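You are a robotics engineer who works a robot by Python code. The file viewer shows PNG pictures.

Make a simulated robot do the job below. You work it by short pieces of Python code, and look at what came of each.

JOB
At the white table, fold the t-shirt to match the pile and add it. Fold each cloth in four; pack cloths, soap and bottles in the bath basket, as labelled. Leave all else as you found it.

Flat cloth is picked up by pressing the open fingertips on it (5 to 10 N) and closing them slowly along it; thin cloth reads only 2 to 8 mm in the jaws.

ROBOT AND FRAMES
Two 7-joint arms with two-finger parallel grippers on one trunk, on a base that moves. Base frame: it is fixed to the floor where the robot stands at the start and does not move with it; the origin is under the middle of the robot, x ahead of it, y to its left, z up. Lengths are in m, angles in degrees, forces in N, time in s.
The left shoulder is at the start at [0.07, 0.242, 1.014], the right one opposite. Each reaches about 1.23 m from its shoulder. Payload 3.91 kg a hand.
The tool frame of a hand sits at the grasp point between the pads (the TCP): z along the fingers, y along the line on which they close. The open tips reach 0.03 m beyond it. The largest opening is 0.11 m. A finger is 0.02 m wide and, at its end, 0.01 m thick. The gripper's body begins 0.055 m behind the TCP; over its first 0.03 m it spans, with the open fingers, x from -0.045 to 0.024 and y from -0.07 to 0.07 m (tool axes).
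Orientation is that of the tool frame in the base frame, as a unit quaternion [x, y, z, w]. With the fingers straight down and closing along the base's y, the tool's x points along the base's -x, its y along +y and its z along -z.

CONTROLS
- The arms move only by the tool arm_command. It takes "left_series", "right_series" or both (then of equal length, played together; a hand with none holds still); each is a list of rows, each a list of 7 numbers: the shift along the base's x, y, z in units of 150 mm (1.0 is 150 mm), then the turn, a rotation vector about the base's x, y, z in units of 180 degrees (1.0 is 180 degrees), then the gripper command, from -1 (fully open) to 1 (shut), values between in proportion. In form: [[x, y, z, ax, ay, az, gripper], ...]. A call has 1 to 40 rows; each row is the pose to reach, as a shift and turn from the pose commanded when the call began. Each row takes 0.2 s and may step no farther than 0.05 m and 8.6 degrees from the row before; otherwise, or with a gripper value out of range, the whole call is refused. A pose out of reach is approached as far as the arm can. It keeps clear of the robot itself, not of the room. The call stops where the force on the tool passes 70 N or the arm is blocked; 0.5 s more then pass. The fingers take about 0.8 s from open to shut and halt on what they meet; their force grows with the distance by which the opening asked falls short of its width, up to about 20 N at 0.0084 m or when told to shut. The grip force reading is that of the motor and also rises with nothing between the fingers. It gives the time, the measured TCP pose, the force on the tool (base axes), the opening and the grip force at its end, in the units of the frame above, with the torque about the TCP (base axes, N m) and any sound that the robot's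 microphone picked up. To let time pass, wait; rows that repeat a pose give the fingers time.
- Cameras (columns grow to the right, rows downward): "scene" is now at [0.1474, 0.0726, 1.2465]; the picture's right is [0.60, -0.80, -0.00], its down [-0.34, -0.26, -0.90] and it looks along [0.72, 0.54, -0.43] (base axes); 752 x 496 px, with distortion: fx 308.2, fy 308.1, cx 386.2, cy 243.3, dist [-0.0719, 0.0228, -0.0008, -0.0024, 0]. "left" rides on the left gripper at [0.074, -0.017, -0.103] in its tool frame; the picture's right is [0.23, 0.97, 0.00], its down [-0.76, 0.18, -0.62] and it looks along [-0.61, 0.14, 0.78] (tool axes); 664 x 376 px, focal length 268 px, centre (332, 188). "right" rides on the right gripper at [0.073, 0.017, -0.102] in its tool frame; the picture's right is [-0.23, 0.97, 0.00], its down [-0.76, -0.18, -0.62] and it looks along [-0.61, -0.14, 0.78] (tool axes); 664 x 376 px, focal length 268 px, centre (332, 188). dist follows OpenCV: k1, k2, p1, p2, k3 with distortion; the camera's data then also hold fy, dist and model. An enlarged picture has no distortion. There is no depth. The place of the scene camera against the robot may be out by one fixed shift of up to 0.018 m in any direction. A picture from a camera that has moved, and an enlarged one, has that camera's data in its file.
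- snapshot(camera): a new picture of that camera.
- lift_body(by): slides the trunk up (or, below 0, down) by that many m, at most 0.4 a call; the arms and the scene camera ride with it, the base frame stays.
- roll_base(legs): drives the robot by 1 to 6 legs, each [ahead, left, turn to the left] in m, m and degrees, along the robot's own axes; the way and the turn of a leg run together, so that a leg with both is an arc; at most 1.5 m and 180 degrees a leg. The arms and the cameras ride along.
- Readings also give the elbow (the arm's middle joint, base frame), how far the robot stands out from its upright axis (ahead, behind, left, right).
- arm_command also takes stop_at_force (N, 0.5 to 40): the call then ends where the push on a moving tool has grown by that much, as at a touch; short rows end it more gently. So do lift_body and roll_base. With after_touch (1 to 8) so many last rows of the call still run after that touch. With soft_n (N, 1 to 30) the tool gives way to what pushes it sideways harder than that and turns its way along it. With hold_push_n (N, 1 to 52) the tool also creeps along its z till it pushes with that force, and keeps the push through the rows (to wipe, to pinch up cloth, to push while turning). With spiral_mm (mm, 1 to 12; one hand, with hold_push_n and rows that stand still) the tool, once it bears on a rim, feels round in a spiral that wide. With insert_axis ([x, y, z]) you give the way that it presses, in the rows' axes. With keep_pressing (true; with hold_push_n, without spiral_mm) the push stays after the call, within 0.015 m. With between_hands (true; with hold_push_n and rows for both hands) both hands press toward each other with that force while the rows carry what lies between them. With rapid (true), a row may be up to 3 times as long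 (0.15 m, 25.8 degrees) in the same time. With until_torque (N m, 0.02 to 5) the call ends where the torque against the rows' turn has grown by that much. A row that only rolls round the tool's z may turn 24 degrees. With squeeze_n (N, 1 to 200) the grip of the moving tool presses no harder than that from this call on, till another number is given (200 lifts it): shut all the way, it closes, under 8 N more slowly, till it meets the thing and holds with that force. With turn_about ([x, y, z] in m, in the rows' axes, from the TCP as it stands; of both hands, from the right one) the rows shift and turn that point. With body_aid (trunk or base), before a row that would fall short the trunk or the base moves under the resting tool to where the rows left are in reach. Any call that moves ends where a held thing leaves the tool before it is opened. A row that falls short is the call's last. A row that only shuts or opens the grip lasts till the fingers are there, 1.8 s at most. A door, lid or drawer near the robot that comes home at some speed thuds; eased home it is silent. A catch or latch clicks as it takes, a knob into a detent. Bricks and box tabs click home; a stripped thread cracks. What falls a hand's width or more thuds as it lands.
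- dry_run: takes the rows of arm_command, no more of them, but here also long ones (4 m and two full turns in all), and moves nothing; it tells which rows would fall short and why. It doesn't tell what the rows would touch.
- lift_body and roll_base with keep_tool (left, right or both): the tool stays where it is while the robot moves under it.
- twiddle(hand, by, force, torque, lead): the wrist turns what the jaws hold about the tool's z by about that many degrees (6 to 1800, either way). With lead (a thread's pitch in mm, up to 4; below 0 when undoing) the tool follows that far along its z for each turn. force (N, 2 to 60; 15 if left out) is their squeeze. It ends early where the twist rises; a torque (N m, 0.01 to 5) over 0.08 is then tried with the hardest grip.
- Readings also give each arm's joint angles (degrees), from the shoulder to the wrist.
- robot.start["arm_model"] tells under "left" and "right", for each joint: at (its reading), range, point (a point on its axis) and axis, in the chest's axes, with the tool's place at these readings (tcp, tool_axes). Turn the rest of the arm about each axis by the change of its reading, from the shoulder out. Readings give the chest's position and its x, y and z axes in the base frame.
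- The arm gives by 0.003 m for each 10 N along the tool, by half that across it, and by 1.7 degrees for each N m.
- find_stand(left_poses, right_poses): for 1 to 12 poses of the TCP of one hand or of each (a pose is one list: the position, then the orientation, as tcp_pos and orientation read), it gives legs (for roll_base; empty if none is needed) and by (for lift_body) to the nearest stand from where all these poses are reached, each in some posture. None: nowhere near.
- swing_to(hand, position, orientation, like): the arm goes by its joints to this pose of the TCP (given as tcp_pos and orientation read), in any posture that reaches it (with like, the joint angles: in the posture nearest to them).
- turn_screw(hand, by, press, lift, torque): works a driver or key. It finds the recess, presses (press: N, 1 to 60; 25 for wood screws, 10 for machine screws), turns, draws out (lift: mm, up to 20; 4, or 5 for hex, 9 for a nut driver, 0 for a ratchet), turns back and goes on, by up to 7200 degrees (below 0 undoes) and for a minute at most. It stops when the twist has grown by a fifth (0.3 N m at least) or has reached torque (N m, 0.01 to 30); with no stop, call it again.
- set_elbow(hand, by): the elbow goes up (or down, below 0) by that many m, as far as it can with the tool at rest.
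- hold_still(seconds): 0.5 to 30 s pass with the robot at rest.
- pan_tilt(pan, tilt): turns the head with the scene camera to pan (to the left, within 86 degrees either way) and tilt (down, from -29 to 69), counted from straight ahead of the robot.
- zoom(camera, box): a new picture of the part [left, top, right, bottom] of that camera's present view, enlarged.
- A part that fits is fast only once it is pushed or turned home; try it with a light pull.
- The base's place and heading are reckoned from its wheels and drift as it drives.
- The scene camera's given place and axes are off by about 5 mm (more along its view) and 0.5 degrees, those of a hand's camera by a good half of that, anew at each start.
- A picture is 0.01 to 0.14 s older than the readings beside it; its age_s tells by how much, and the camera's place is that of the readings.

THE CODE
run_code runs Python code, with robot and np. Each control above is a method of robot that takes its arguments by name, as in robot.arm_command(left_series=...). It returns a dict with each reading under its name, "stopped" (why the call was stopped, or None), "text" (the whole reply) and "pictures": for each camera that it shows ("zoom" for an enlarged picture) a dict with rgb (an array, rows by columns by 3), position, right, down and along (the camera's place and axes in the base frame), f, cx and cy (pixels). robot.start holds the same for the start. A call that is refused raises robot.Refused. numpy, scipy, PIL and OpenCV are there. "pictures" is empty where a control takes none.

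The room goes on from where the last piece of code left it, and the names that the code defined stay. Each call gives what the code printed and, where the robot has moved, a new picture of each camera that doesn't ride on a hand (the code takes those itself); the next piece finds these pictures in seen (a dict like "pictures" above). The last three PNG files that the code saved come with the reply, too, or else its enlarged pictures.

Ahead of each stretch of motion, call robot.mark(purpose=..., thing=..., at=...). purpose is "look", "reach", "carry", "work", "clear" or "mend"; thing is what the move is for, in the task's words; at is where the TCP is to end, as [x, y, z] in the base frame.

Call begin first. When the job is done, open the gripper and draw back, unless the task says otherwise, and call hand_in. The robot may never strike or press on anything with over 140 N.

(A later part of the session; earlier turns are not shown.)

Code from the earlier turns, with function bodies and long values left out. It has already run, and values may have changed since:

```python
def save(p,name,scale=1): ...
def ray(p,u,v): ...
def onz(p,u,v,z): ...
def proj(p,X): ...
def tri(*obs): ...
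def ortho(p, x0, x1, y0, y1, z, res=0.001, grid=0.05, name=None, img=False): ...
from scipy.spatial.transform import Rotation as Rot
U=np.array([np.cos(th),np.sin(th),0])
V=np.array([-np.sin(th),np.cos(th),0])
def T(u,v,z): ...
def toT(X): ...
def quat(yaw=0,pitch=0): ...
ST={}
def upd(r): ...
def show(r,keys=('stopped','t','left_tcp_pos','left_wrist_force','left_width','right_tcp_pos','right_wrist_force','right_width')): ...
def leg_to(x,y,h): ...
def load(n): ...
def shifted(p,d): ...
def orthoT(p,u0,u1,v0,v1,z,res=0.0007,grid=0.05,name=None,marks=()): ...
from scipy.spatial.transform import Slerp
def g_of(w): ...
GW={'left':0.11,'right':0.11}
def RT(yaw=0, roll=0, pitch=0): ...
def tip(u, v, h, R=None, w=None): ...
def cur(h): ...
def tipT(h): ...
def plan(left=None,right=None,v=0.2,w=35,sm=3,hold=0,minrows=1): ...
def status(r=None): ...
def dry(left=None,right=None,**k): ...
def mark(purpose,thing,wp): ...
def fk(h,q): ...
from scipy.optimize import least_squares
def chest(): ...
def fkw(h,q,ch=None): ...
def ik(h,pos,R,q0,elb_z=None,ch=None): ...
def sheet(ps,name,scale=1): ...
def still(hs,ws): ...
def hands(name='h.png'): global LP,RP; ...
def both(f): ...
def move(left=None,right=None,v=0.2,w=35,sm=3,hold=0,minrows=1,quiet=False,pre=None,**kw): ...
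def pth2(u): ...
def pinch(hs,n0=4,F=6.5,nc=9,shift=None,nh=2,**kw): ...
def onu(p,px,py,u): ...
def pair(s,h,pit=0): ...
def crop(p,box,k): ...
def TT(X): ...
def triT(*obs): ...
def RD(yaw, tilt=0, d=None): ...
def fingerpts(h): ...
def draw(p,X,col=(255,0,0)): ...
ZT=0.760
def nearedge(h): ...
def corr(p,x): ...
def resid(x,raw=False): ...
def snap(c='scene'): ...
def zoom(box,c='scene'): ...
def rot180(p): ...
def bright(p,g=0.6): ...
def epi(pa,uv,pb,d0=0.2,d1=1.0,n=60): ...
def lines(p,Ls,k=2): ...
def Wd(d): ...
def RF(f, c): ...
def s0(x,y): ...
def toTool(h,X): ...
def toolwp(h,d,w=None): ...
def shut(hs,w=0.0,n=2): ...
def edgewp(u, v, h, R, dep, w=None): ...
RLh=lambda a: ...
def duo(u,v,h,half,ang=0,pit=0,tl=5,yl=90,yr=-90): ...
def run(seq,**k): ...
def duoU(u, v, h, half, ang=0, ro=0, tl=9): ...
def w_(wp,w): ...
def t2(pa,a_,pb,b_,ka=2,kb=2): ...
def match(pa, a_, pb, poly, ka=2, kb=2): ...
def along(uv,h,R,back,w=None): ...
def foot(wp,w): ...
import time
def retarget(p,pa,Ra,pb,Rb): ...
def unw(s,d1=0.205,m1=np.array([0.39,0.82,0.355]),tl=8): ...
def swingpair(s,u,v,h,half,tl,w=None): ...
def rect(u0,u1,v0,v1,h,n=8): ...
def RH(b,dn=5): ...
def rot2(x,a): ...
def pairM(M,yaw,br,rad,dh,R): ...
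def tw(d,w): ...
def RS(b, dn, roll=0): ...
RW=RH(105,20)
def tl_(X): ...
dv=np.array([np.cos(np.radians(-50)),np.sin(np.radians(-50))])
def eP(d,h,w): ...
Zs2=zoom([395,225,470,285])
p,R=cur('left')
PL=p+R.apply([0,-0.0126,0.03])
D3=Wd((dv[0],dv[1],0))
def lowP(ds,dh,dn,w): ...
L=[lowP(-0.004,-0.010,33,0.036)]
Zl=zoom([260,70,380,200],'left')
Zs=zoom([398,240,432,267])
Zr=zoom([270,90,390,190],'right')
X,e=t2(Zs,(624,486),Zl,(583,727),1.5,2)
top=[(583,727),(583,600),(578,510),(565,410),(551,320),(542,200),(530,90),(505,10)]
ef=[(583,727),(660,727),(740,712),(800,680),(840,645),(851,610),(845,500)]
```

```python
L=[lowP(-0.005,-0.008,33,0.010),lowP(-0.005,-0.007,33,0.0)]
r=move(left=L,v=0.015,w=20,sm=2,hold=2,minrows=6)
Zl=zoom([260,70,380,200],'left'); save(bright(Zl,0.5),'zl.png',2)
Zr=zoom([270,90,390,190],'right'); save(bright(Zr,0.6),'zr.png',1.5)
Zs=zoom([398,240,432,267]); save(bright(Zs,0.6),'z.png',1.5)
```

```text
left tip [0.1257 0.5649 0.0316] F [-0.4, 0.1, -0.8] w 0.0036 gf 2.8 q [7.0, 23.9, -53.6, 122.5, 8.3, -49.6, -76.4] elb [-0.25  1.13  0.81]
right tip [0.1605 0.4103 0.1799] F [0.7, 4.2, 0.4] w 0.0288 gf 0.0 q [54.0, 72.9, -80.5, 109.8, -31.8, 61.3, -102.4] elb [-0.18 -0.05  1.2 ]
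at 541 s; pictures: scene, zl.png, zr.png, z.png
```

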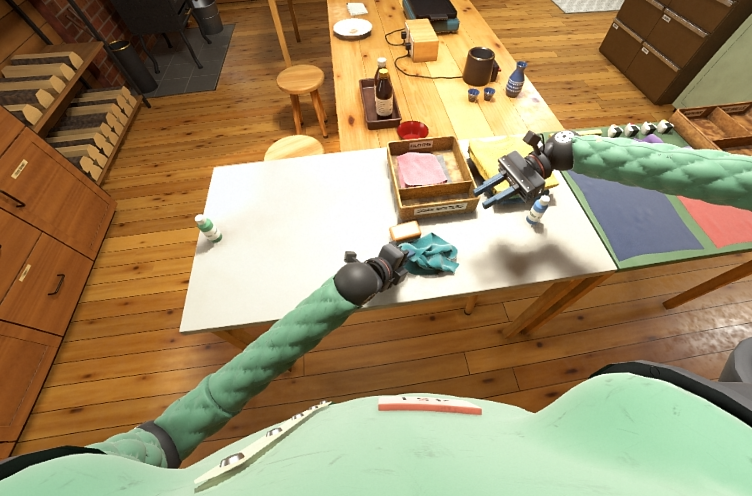

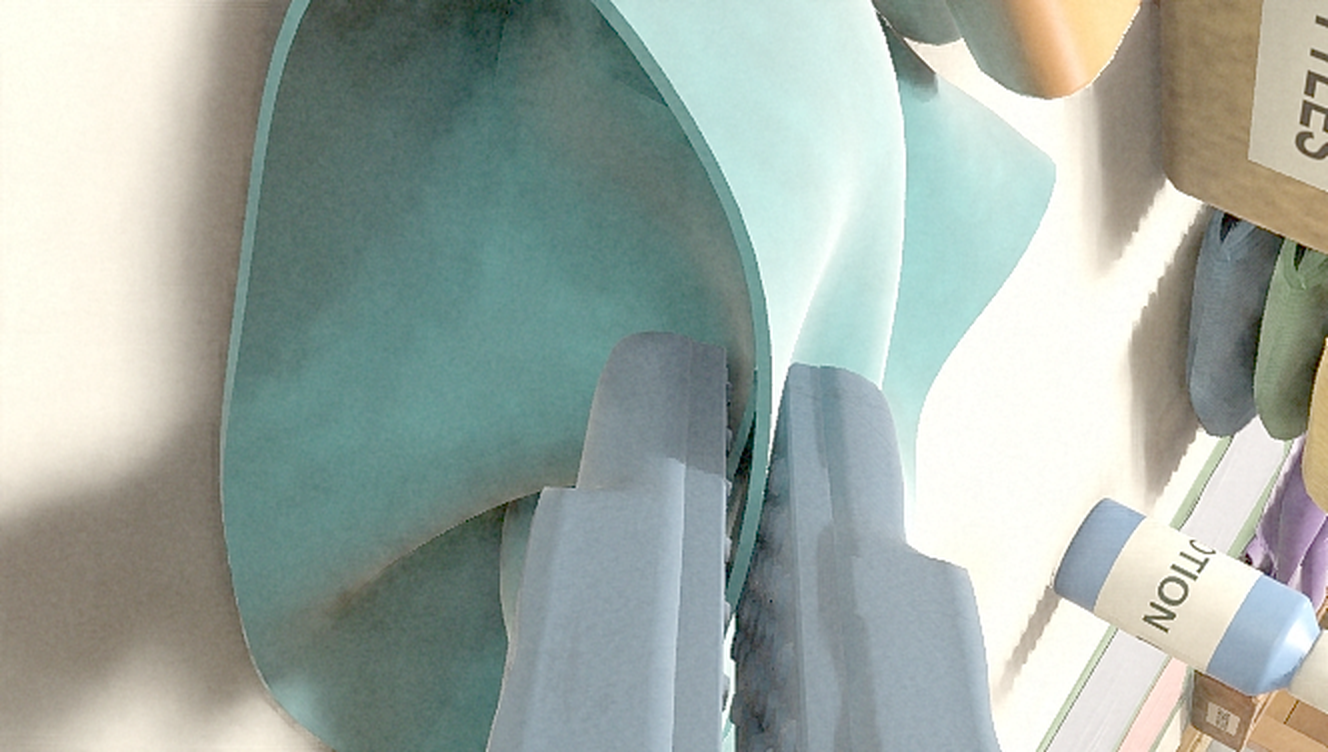

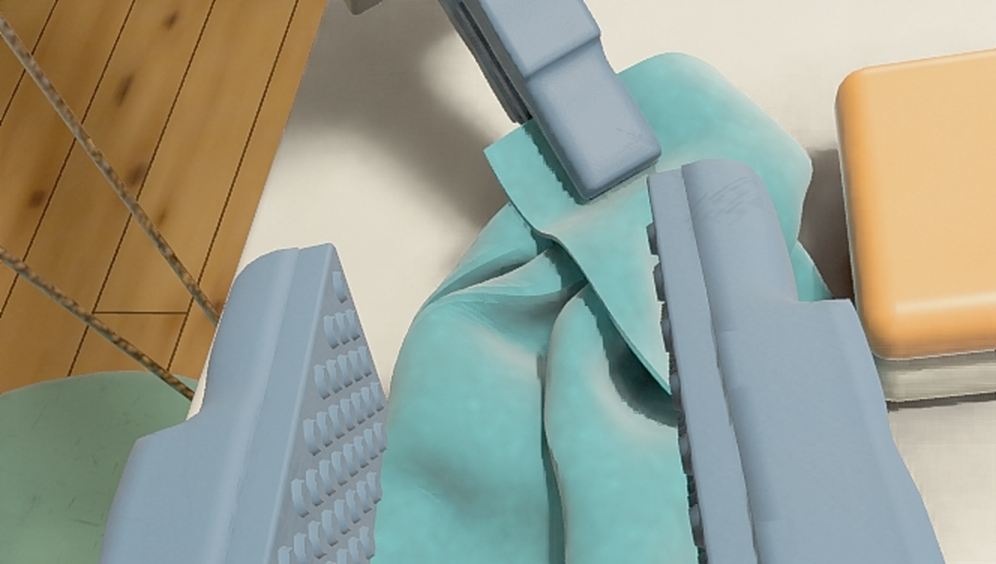

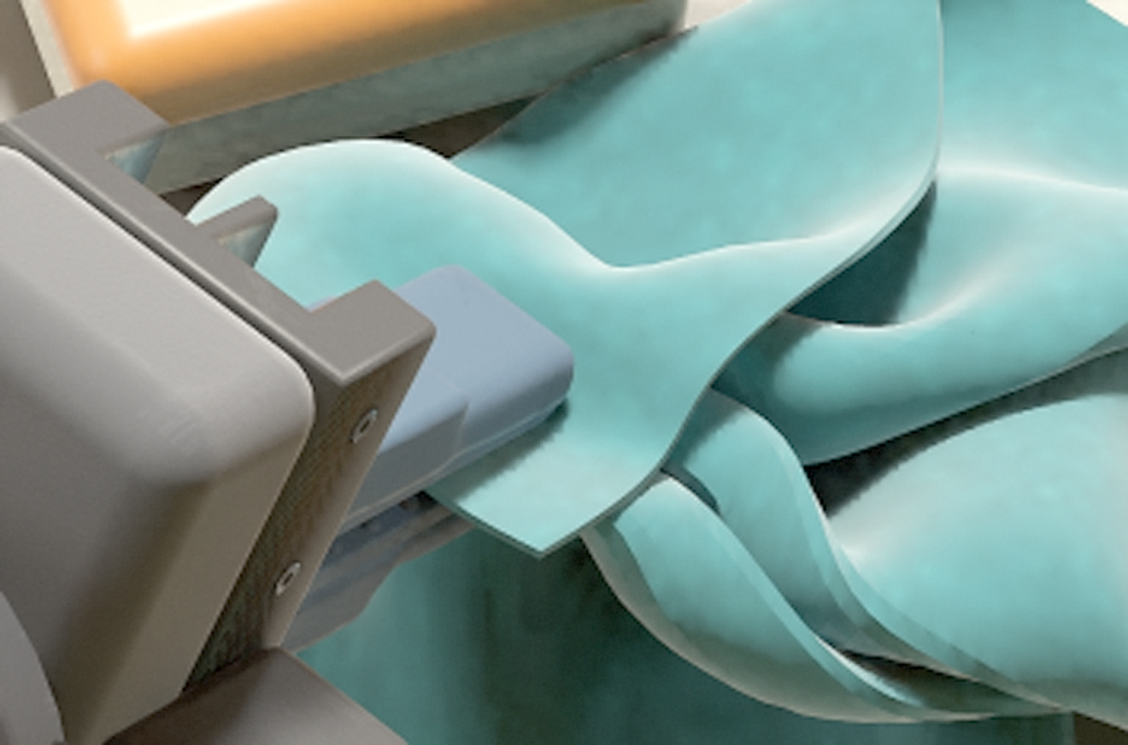

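```python
Zl=zoom([305,115,365,185],'left'); save(bright(Zl,0.45),'zl.png',2)
X,e=t2(Zs,(538,556),Zr,(484,151),1.5,1.5); print('E',X,e,tl_(X))
X,e=t2(Zs,(425,492),Zr,(532,120),1.5,1.5); print('edge at finger',X,e,tl_(X))
print(r['text'])
```

```text
E [0.0952 0.566  0.0469] [0.0004, 0.0004] [-0.0226  0.0018 -0.0255]
edge at finger [0.1052 0.5768 0.0461] [0.0002, 0.0002] [-0.008   0.0001 -0.0266]
t: 540.8
left_tcp_pos: [0.5503, 0.8271, 0.8079]
left_orientation: [0.794, 0.377, 0.207, 0.431]
left_wrist_force: [-0.4, 0.1, -0.8]
left_mean force: [-0.17, 0.12, -0.6]
left_torque: [-0.06, -0.01, 0.0]
left_width: 0.0036
left_finger_force: 2.8
left_joint angles: [7.0, 23.9, -53.6, 122.5, 8.3, -49.6, -76.4]
left_elbow: [0.095, 1.295, 0.81]
right_tcp_pos: [0.6459, 0.6408, 0.9502]
right_orientation: [0.434, 0.695, 0.304, -0.486]
right_wrist_force: [0.7, 4.2, 0.4]
right_mean force: [0.71, 3.97, 0.28]
right_torque: [-0.24, 0.0, 0.31]
right_width: 0.0288
right_finger_force: 0.0
right_joint angles: [54.0, 72.9, -80.5, 109.8, -31.8, 61.3, -102.4]
right_elbow: [0.392, 0.148, 1.201]
left joints allow a turn about the tool's z of: [210.0, -90.0]
trunk travel left (down, up): [-0.755, 0.185]
robot x, y, heading: [0.0267, 0.8406, 11.0]
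stands out: [0.68, 0.27, 0.52, 0.84]
chest position: [0.0341, 0.8372, 1.3092]
chest axes: [[0.9823, 0.1871, -0.0057], [-0.187, 0.9823, 0.0032], [0.0062, -0.0021, 1.0]]
head pan, tilt: [-7.9, 58.0]
at 541 s; pictures: zl.png
```

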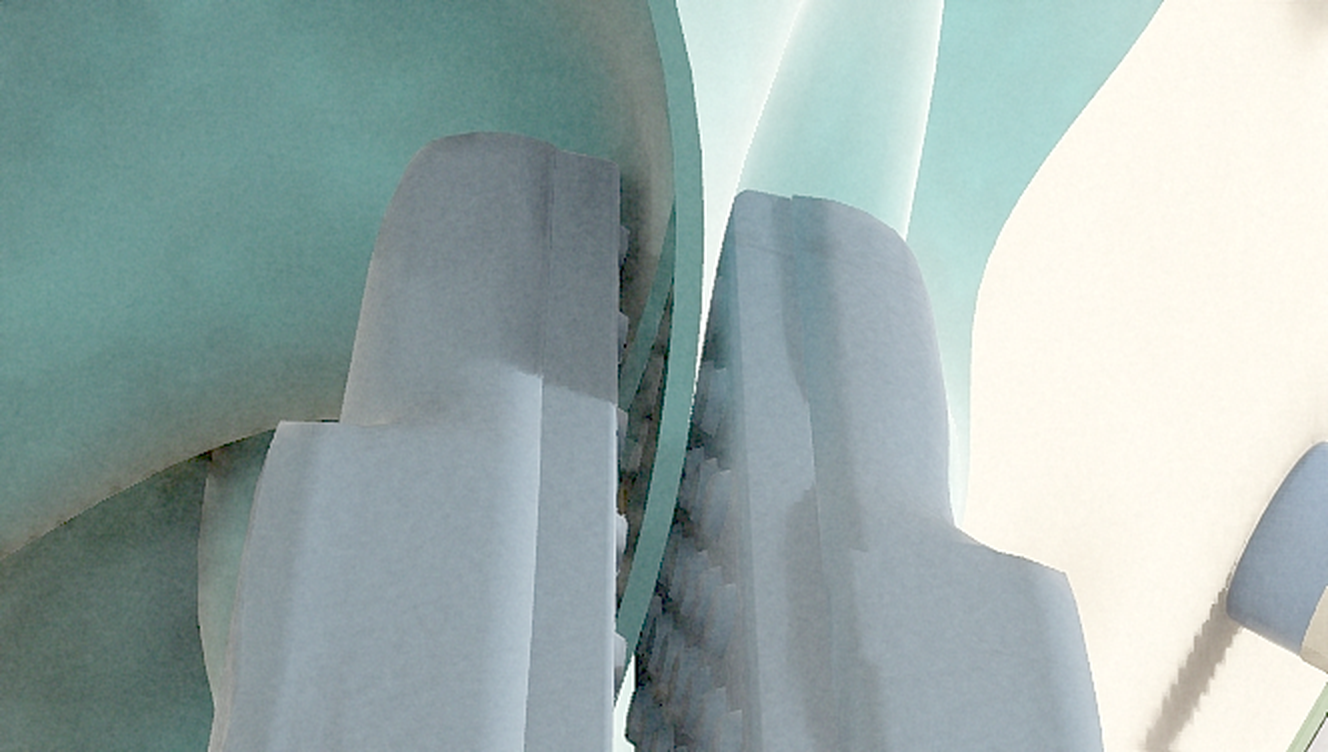

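```python
p,R=cur('left'); d_=R.apply([0,0,-0.002])/0.15
rows=[[0,0,0,0,0,0,g_of(0.009)],[*d_,0,0,0,g_of(0.009)],[*d_,0,0,0,1.0],[*d_,0,0,0,1.0],[*d_,0,0,0,1.0]]
r=upd(robot.arm_command(left_series=[[float(x) for x in a] for a in rows])); GW['left']=0; status(r)
Zl=zoom([305,115,365,185],'left'); save(bright(Zl,0.45),'zl.png',1.5)
Zr=zoom([270,90,390,190],'right'); save(bright(Zr,0.6),'zr.png',1.5)
```

```text
left tip [0.1243 0.5662 0.0331] F [-0.2, 0.3, -1.1] w 0.0032 gf 9.6 q [7.0, 24.1, -53.6, 122.8, 8.4, -50.0, -76.3] elb [-0.25  1.13  0.81]
right tip [0.1605 0.4104 0.18  ] F [0.6, 3.7, 0.5] w 0.0288 gf 0.0 q [54.0, 72.9, -80.5, 109.8, -31.8, 61.3, -102.4] elb [-0.18 -0.05  1.2 ]
at 547 s; pictures: scene, zl.png, zr.png
```

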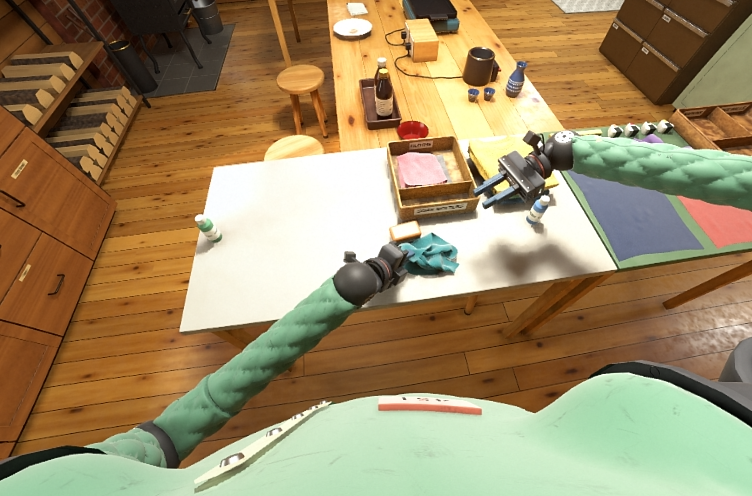

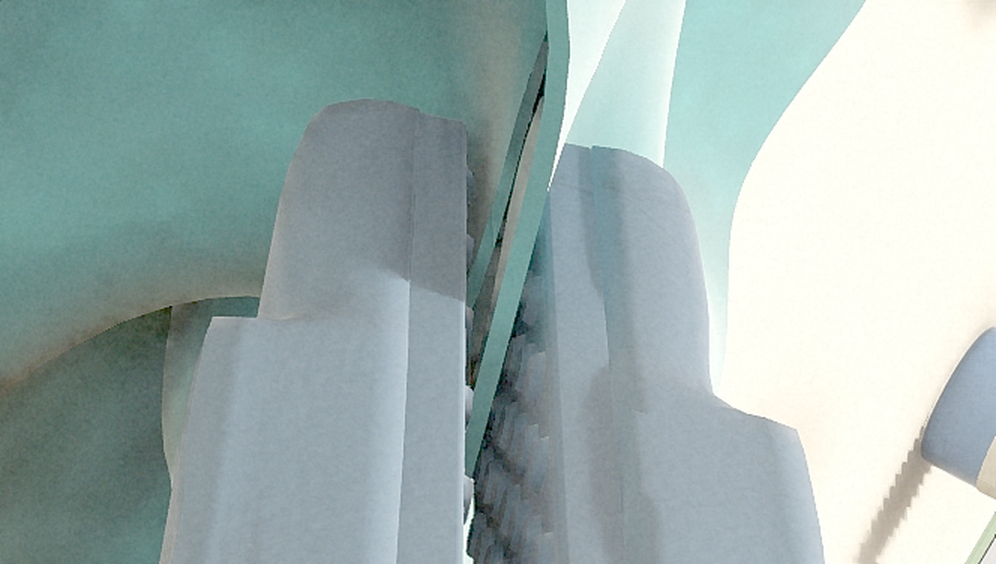

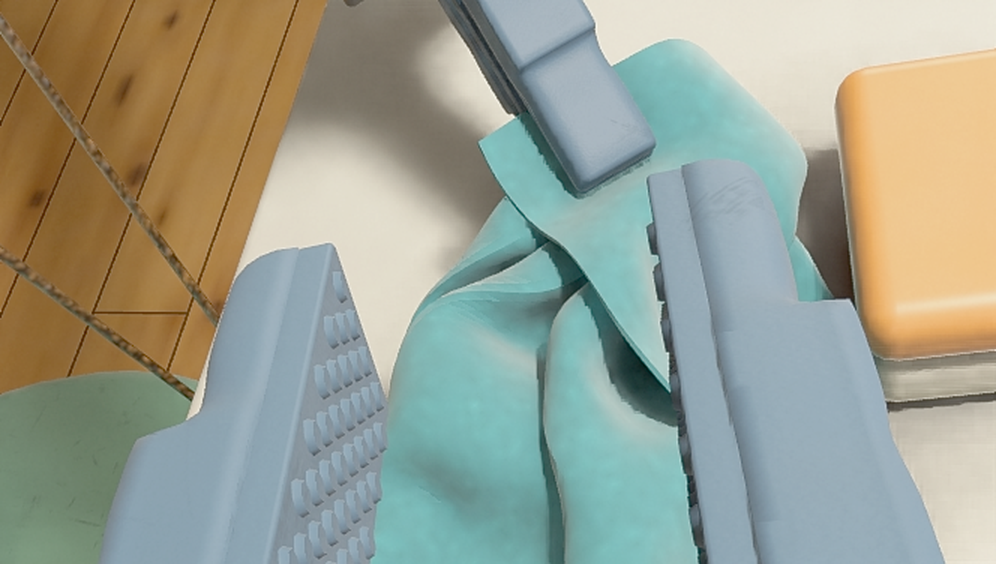

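```python
L=[tip(0.114,0.585,0.105,RS(-52,38,180),0)]
mark('work','teal cloth',L[-1])
r=move(left=L,v=0.08,sm=2)
Zl=zoom([260,70,400,200],'left'); save(bright(Zl,0.5),'zl.png',1.5)
Zr=zoom([240,40,400,190],'right'); save(bright(Zr,0.6),'zr.png',1.5)
Zs=zoom([375,215,475,285]); save(bright(Zs,0.7),'z.png',1.5)
```

```text
left tip [0.1142 0.5851 0.1055] F [0.1, 0.1, -0.9] w 0.0032 gf 9.4 q [11.9, 25.4, -53.1, 131.0, 14.7, -63.6, -76.0] elb [-0.21  1.14  0.82]
right tip [0.1605 0.4105 0.18  ] F [0.8, 3.5, 0.1] w 0.0288 gf 0.0 q [54.0, 73.0, -80.5, 109.9, -31.8, 61.3, -102.4] elb [-0.18 -0.05  1.2 ]
at 549 s; pictures: scene, zl.png, zr.png, z.png
```

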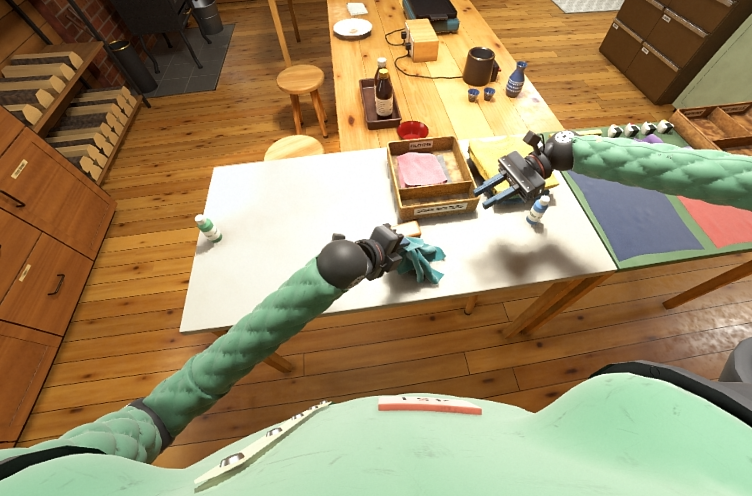

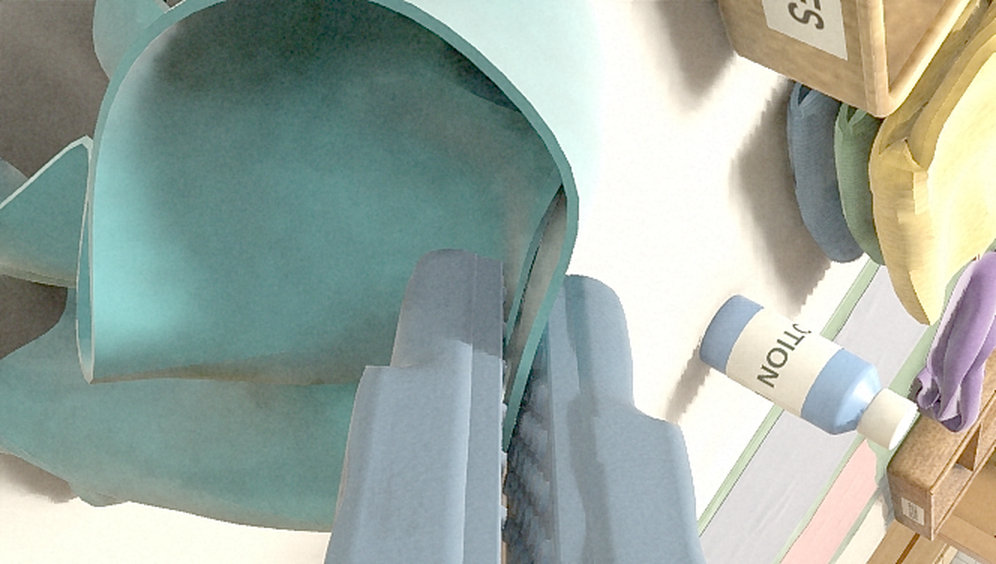

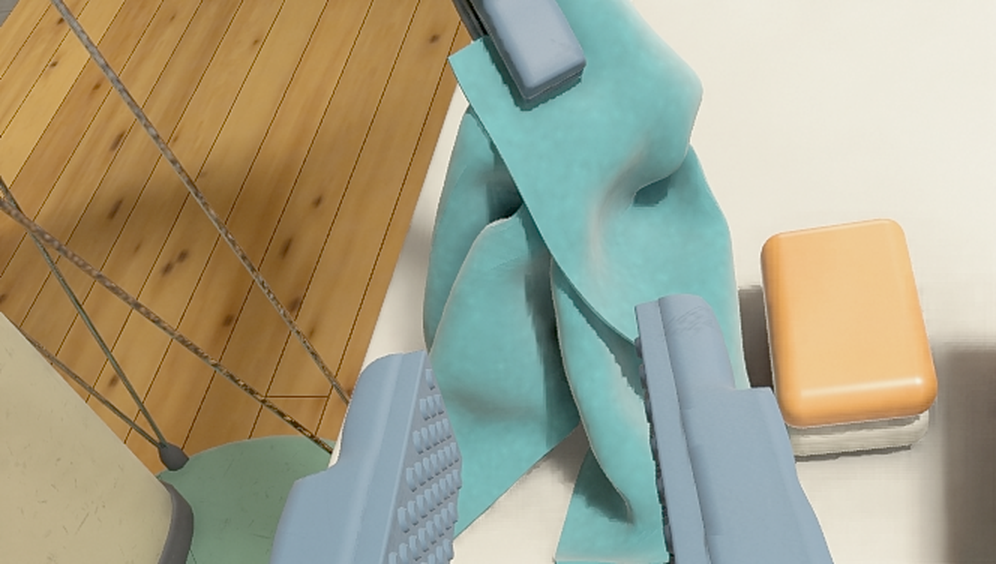

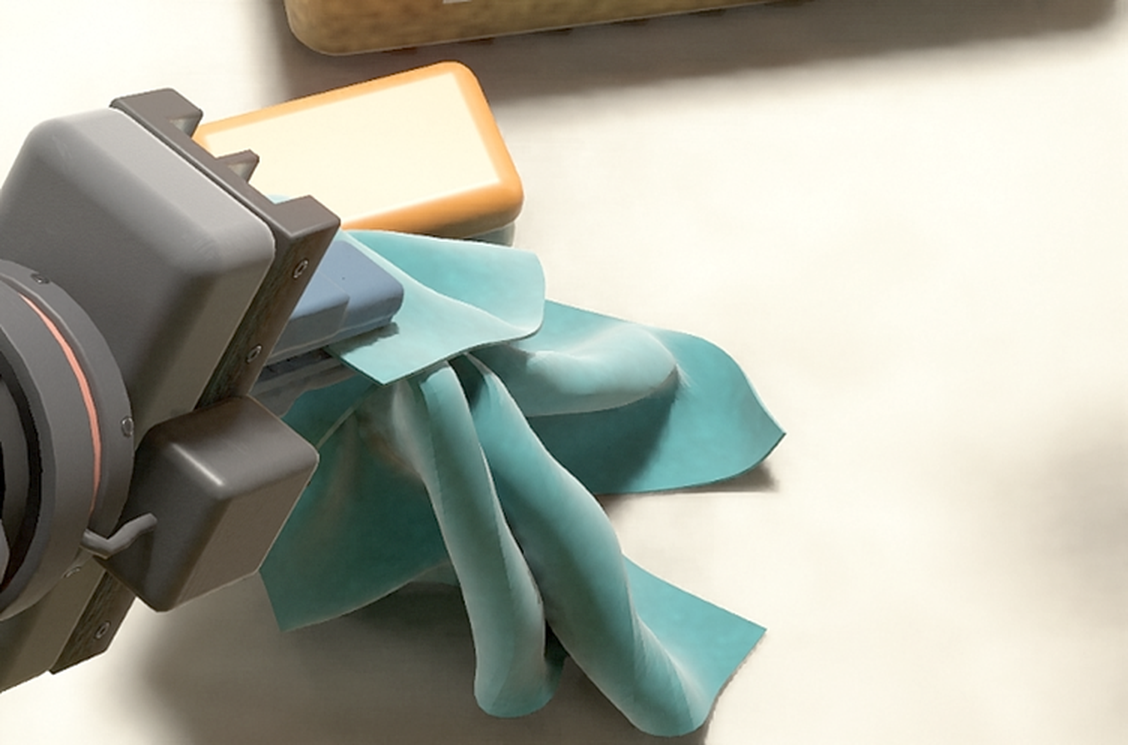

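```python
p0,R0=cur('left'); RL=RD(105,10,(0,-1)); sl=Slerp([0,1],Rot.concatenate([R0,RL])); print(np.degrees((RL*R0.inv()).magnitude()))
L=[tip(0.12,0.615,0.22,sl(0.22),0),tip(0.17,0.70,0.36,sl(0.62),0),tip(0.24,0.80,0.45,RL,0)]
Rr_=[tip(0.17,0.42,0.19,RW,0.028),tip(0.22,0.50,0.22,RH(108,12),0.028),tip(0.28,0.62,0.24,RH(112,5),0.028)]
dry(L,Rr_,v=0.16,w=40)
q=np.array(ST['left_joint angles'])
for wp in L:
    o=ik('left',wp[0],wp[1],q);q=o[0];print(o)
```

```text
116.06056175361151
18 rows: left hand would fall short: row 17, 18 (row 17: joint 7 at its end (1 is at the shoulder); short by 0.012 m and 3.0 degrees; another posture of the arm reaches the last pose; with body_aid the robot looks for a place from which the rows are in reach)
(array([ 29.,  31., -53., 136.,  40., -74., -93.]), 0.0, 0.0, array([-0.08,  1.19,  0.91]))
(array([  51.,   35.,  -46.,  130.,   78.,  -94., -135.]), 0.0, 0.0, array([0.05, 1.22, 1.05]))
(array([  67.,   36.,  -47.,  121.,   90., -114., -172.]), 0.017, 4.8, array([0.1 , 1.23, 1.16]))
at 549 s; pictures: scene
```

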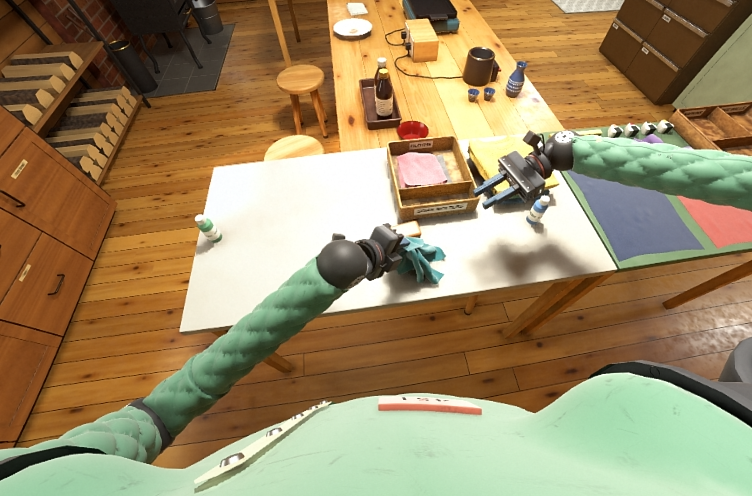

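```python
q0=np.array(ST['left_joint angles'])
RL=RD(100,15,(0,-1)); wpF=tip(0.26,0.80,0.44,RL,0)
qF=ik('left',wpF[0],wpF[1],np.array([70,55,-70,110,-70,95,0.]))[0]; print(qF, ik('left',wpF[0],wpF[1],qF))
path=[(0.12,0.61,0.19),(0.13,0.63,0.27),(0.15,0.66,0.34),(0.18,0.70,0.39),(0.22,0.75,0.425),(0.26,0.80,0.44)]
def posik(X,qw,qa):
    def f(a):
        q=np.concatenate([a,qw]);p,R,pts=fkw('left',q,None)
        return np.concatenate([(p+0.03*R.apply([0,0,1])-X)*100,(a-qa)*0.004])
    s=least_squares(f,qa);q=np.concatenate([s.x,qw]);return q,fkw('left',q,None)
L=[]
for X,s in zip(path,(0.1,0.25,0.42,0.6,0.8,1.0)):
    qi=q0+(qF-q0)*s
    q,(p,R,pts)=posik(T(X[0],X[1],ZT+X[2]),qi[4:],qi[:4])
    z=R.apply([0,0,1]);x=R.apply([1,0,0])
    print(q.round(0),'b',round(np.degrees(np.arctan2(z@V,z@U))),'dn',round(np.degrees(np.arcsin(-z[2]))),'x',np.round([x@U,x@V,x[2]],2),toT(pts[3]).round(2))
    L.append(tip(*X,R,0))
L[-1]=wpF
Rr_=[tip(0.165,0.41,0.185,RW,0.028),tip(0.17,0.415,0.19,RW,0.028),tip(0.19,0.44,0.20,RW,0.028),tip(0.22,0.50,0.22,RH(108,12),0.028),tip(0.26,0.56,0.235,RH(110,8),0.028),tip(0.29,0.62,0.24,RH(112,5),0.028)]
dry(L,Rr_,v=0.16,w=40)
```

```text
[ 80.  46. -67. 118. -83.  93.  -8.] (array([ 81.,  46., -67., 118., -83.,  93.,  -8.]), 0.0, 0.0, array([0.07, 1.29, 1.26]))
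[ 15.  33. -55. 137.   5. -48. -69.] b -48 dn 20 x [0.77 0.62 0.13] [-0.19  1.21  0.87]
[ 21.  42. -59. 137. -10. -24. -59.] b -55 dn 1 x [0.78 0.54 0.31] [-0.16  1.27  0.93]
[ 33.  50. -60. 133. -26.   2. -47.] b -73 dn -9 x [0.73 0.33 0.61] [-0.11  1.33  1.01]
[ 50.  54. -61. 126. -44.  30. -35.] b -92 dn 4 x [ 0.51 -0.08  0.86] [-0.06  1.35  1.11]
[ 67.  53. -62. 120. -63.  62. -22.] b -101 dn 36 x [ 0.23 -0.61  0.76] [0.   1.34 1.2 ]
[ 80.  46. -67. 117. -83.  93.  -8.] b -91 dn 75 x [ 0.18 -0.95  0.26] [0.07 1.29 1.26]
25 rows: every row is in reach
at 549 s; pictures: scene
```

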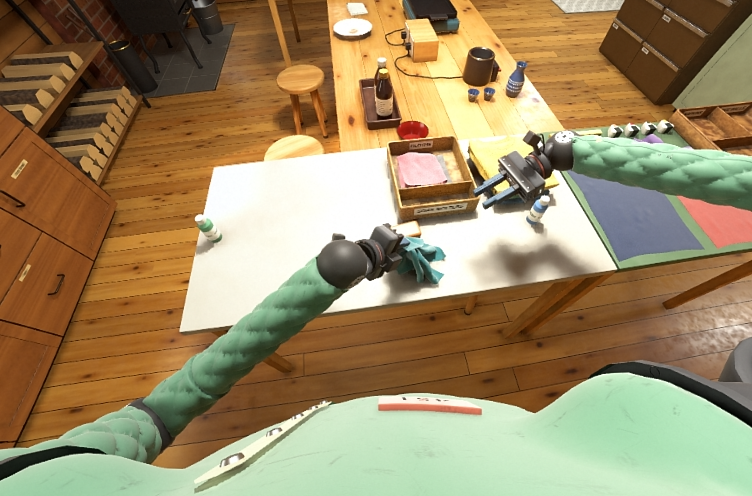

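```python
mark('work','teal cloth',L[-1])
r=move(L,Rr_,v=0.16,w=40)
time.sleep(1.0)
hands('h.png')
S=snap('scene'); cc=proj(S,T(0.26,0.80,ZT+0.33))[0]; print(cc)
Zs=zoom([cc[0]-95,cc[1]-62,cc[0]+95,cc[1]+62]); save(bright(Zs,0.7),'z.png',1.5)
```

```text
left tip [0.2604 0.7997 0.4397] F [-0.4, 0.1, -0.5] w 0.0032 gf 8.7 q [129.2, 41.8, -124.8, 118.8, -60.6, 58.1, -18.0] elb [0.01 1.28 1.56]
right tip [0.2903 0.6204 0.24  ] F [1.6, 3.9, 0.0] w 0.0288 gf 0.0 q [59.2, 47.5, -77.7, 95.9, -23.4, 63.9, -97.3] elb [0.01 0.08 1.12]
[290.05561876 134.80692905]
at 556 s; pictures: scene, h.png, z.png
```

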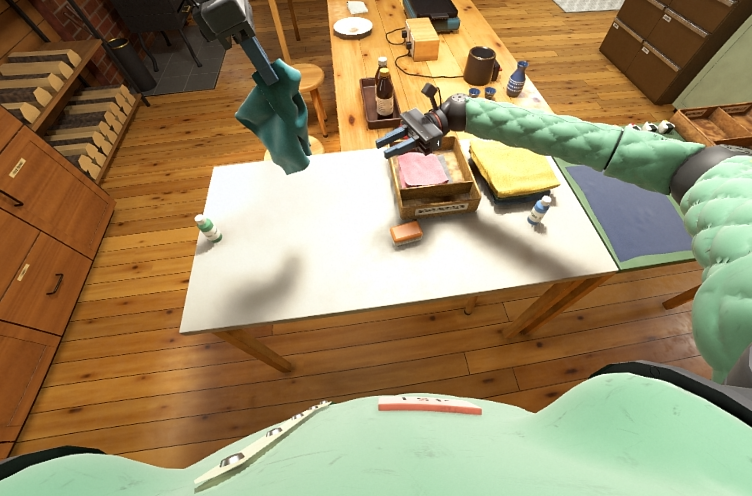

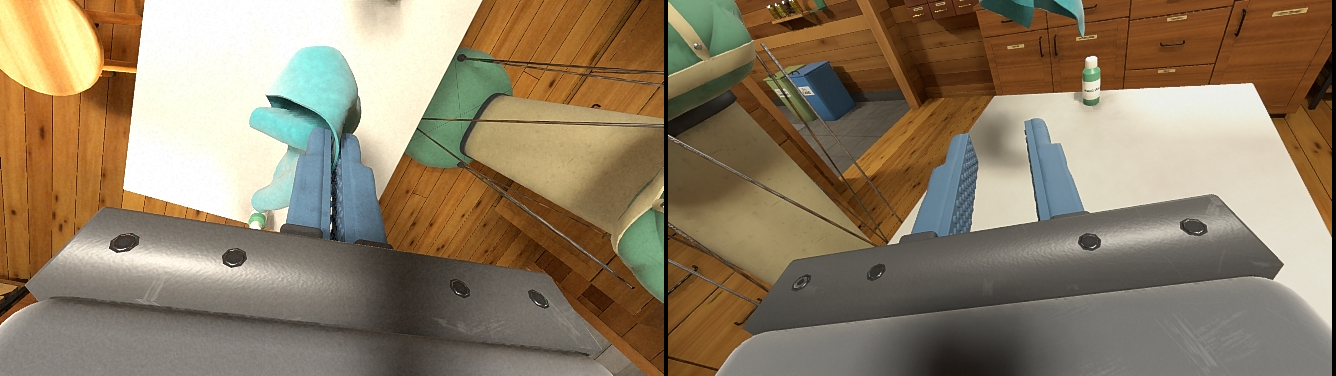

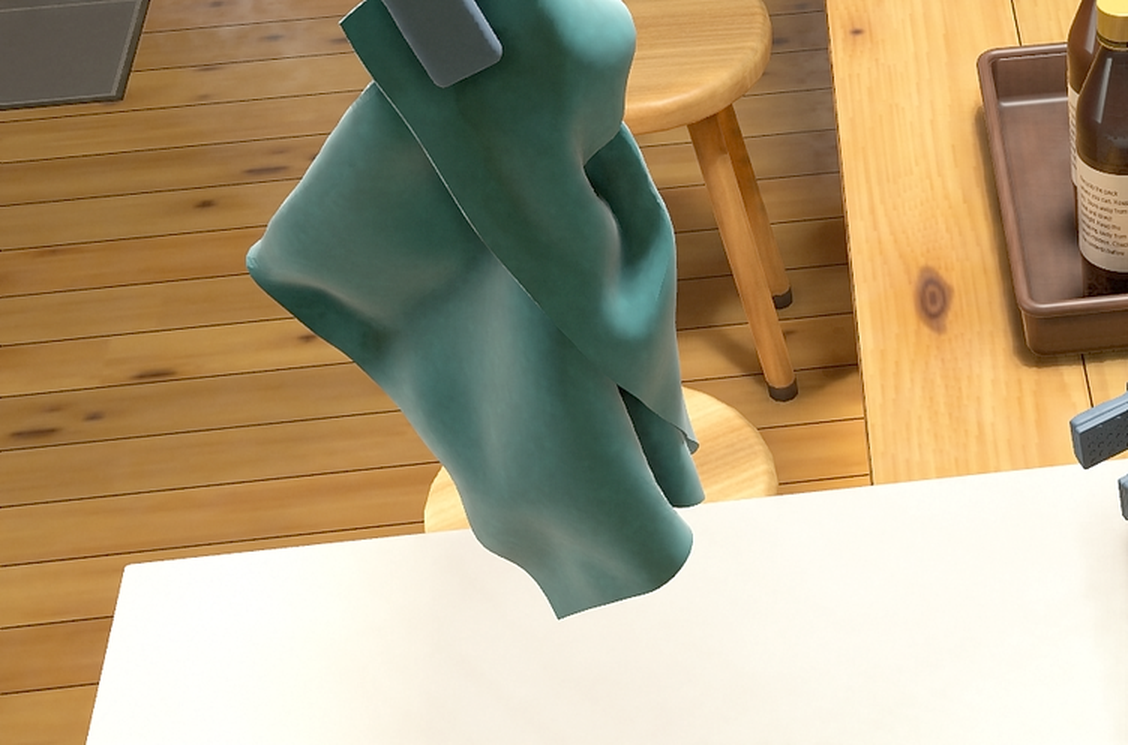

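```python
Zr=zoom([290,0,440,85],'right'); save(bright(Zr,0.55),'zr.png',2)
Zl=zoom([210,30,400,230],'left'); save(bright(Zl,0.8),'zl.png',2)
Zs=zoom([215,45,345,185]); save(bright(Zs,0.5),'z.png',1.5)
```

```text
at 556 s; pictures: zr.png, zl.png, z.png
```

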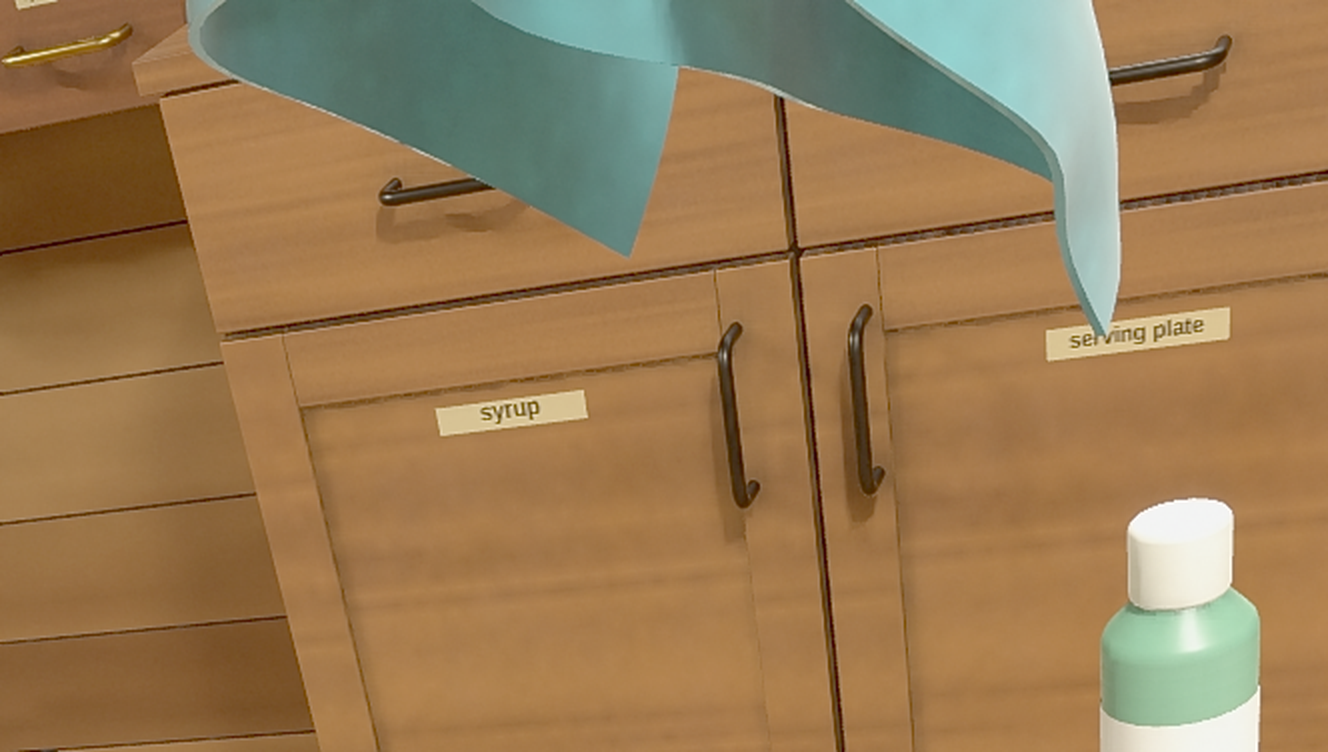

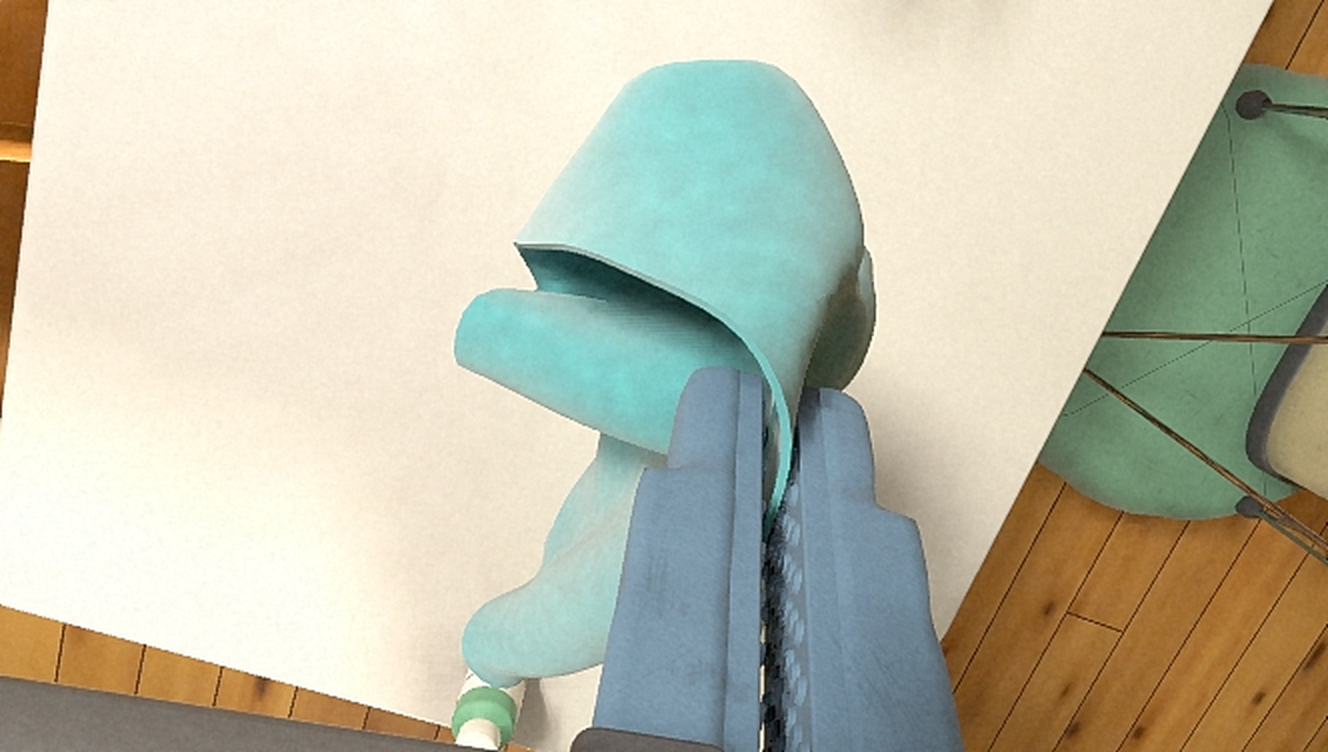

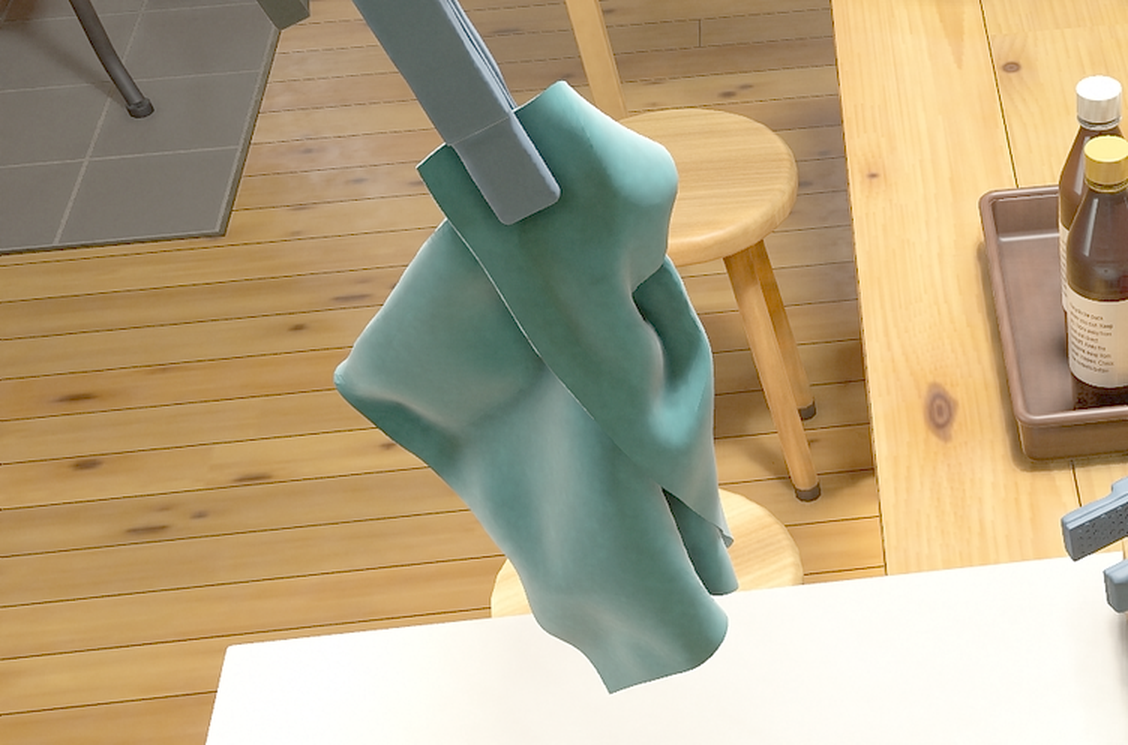

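```python
print('G',t2(Zs,(610,692),Zr,(630,257),1.5,2))
o,d=ray(Zr,1104/2,335/2)
for s in(0.22,0.25,0.28,0.31): print(TT(o+s*d), proj(Zs,o+s*d)[0]*1.5)
L=[tip(0.27,0.80,0.375,RD(55,8,(0,-1)),0)]
dry(L,None,v=0.1,w=35)
mark('work','teal cloth',L[-1])
r=move(left=L,v=0.1,w=35)
time.sleep(1.0)
Zr=zoom([230,0,480,140],'right'); save(bright(Zr,0.6),'zr.png',2)
Zl=zoom([210,30,400,230],'left'); save(bright(Zl,0.8),'zl.png',1.5)
Zs=zoom([235,70,365,210]); save(bright(Zs,0.5),'z.png',1.5)
```

```text
G (array([0.2453, 0.831 , 0.2402]), [0.0002, 0.0002])
[0.3199 0.719  0.2599] [858.27016953 509.63887025]
[0.3156 0.7473 0.2509] [798.24231425 539.15968789]
[0.3112 0.7756 0.2419] [738.84057578 568.37259047]
[0.3068 0.8038 0.2329] [680.05520895 597.28237053]
9 rows: every row is in reach
left tip [0.2703 0.7995 0.3753] F [-0.2, 0.2, -0.6] w 0.0032 gf 8.7 q [121.7, 39.5, -122.8, 117.8, -69.9, 62.0, -57.9] elb [0.05 1.26 1.52]
right tip [0.29   0.6199 0.2402] F [1.1, 4.0, 0.1] w 0.0288 gf 0.1 q [59.2, 47.6, -77.8, 96.0, -23.4, 63.9, -97.4] elb [0.01 0.08 1.12]
at 559 s; pictures: scene, zr.png, zl.png, z.png
```

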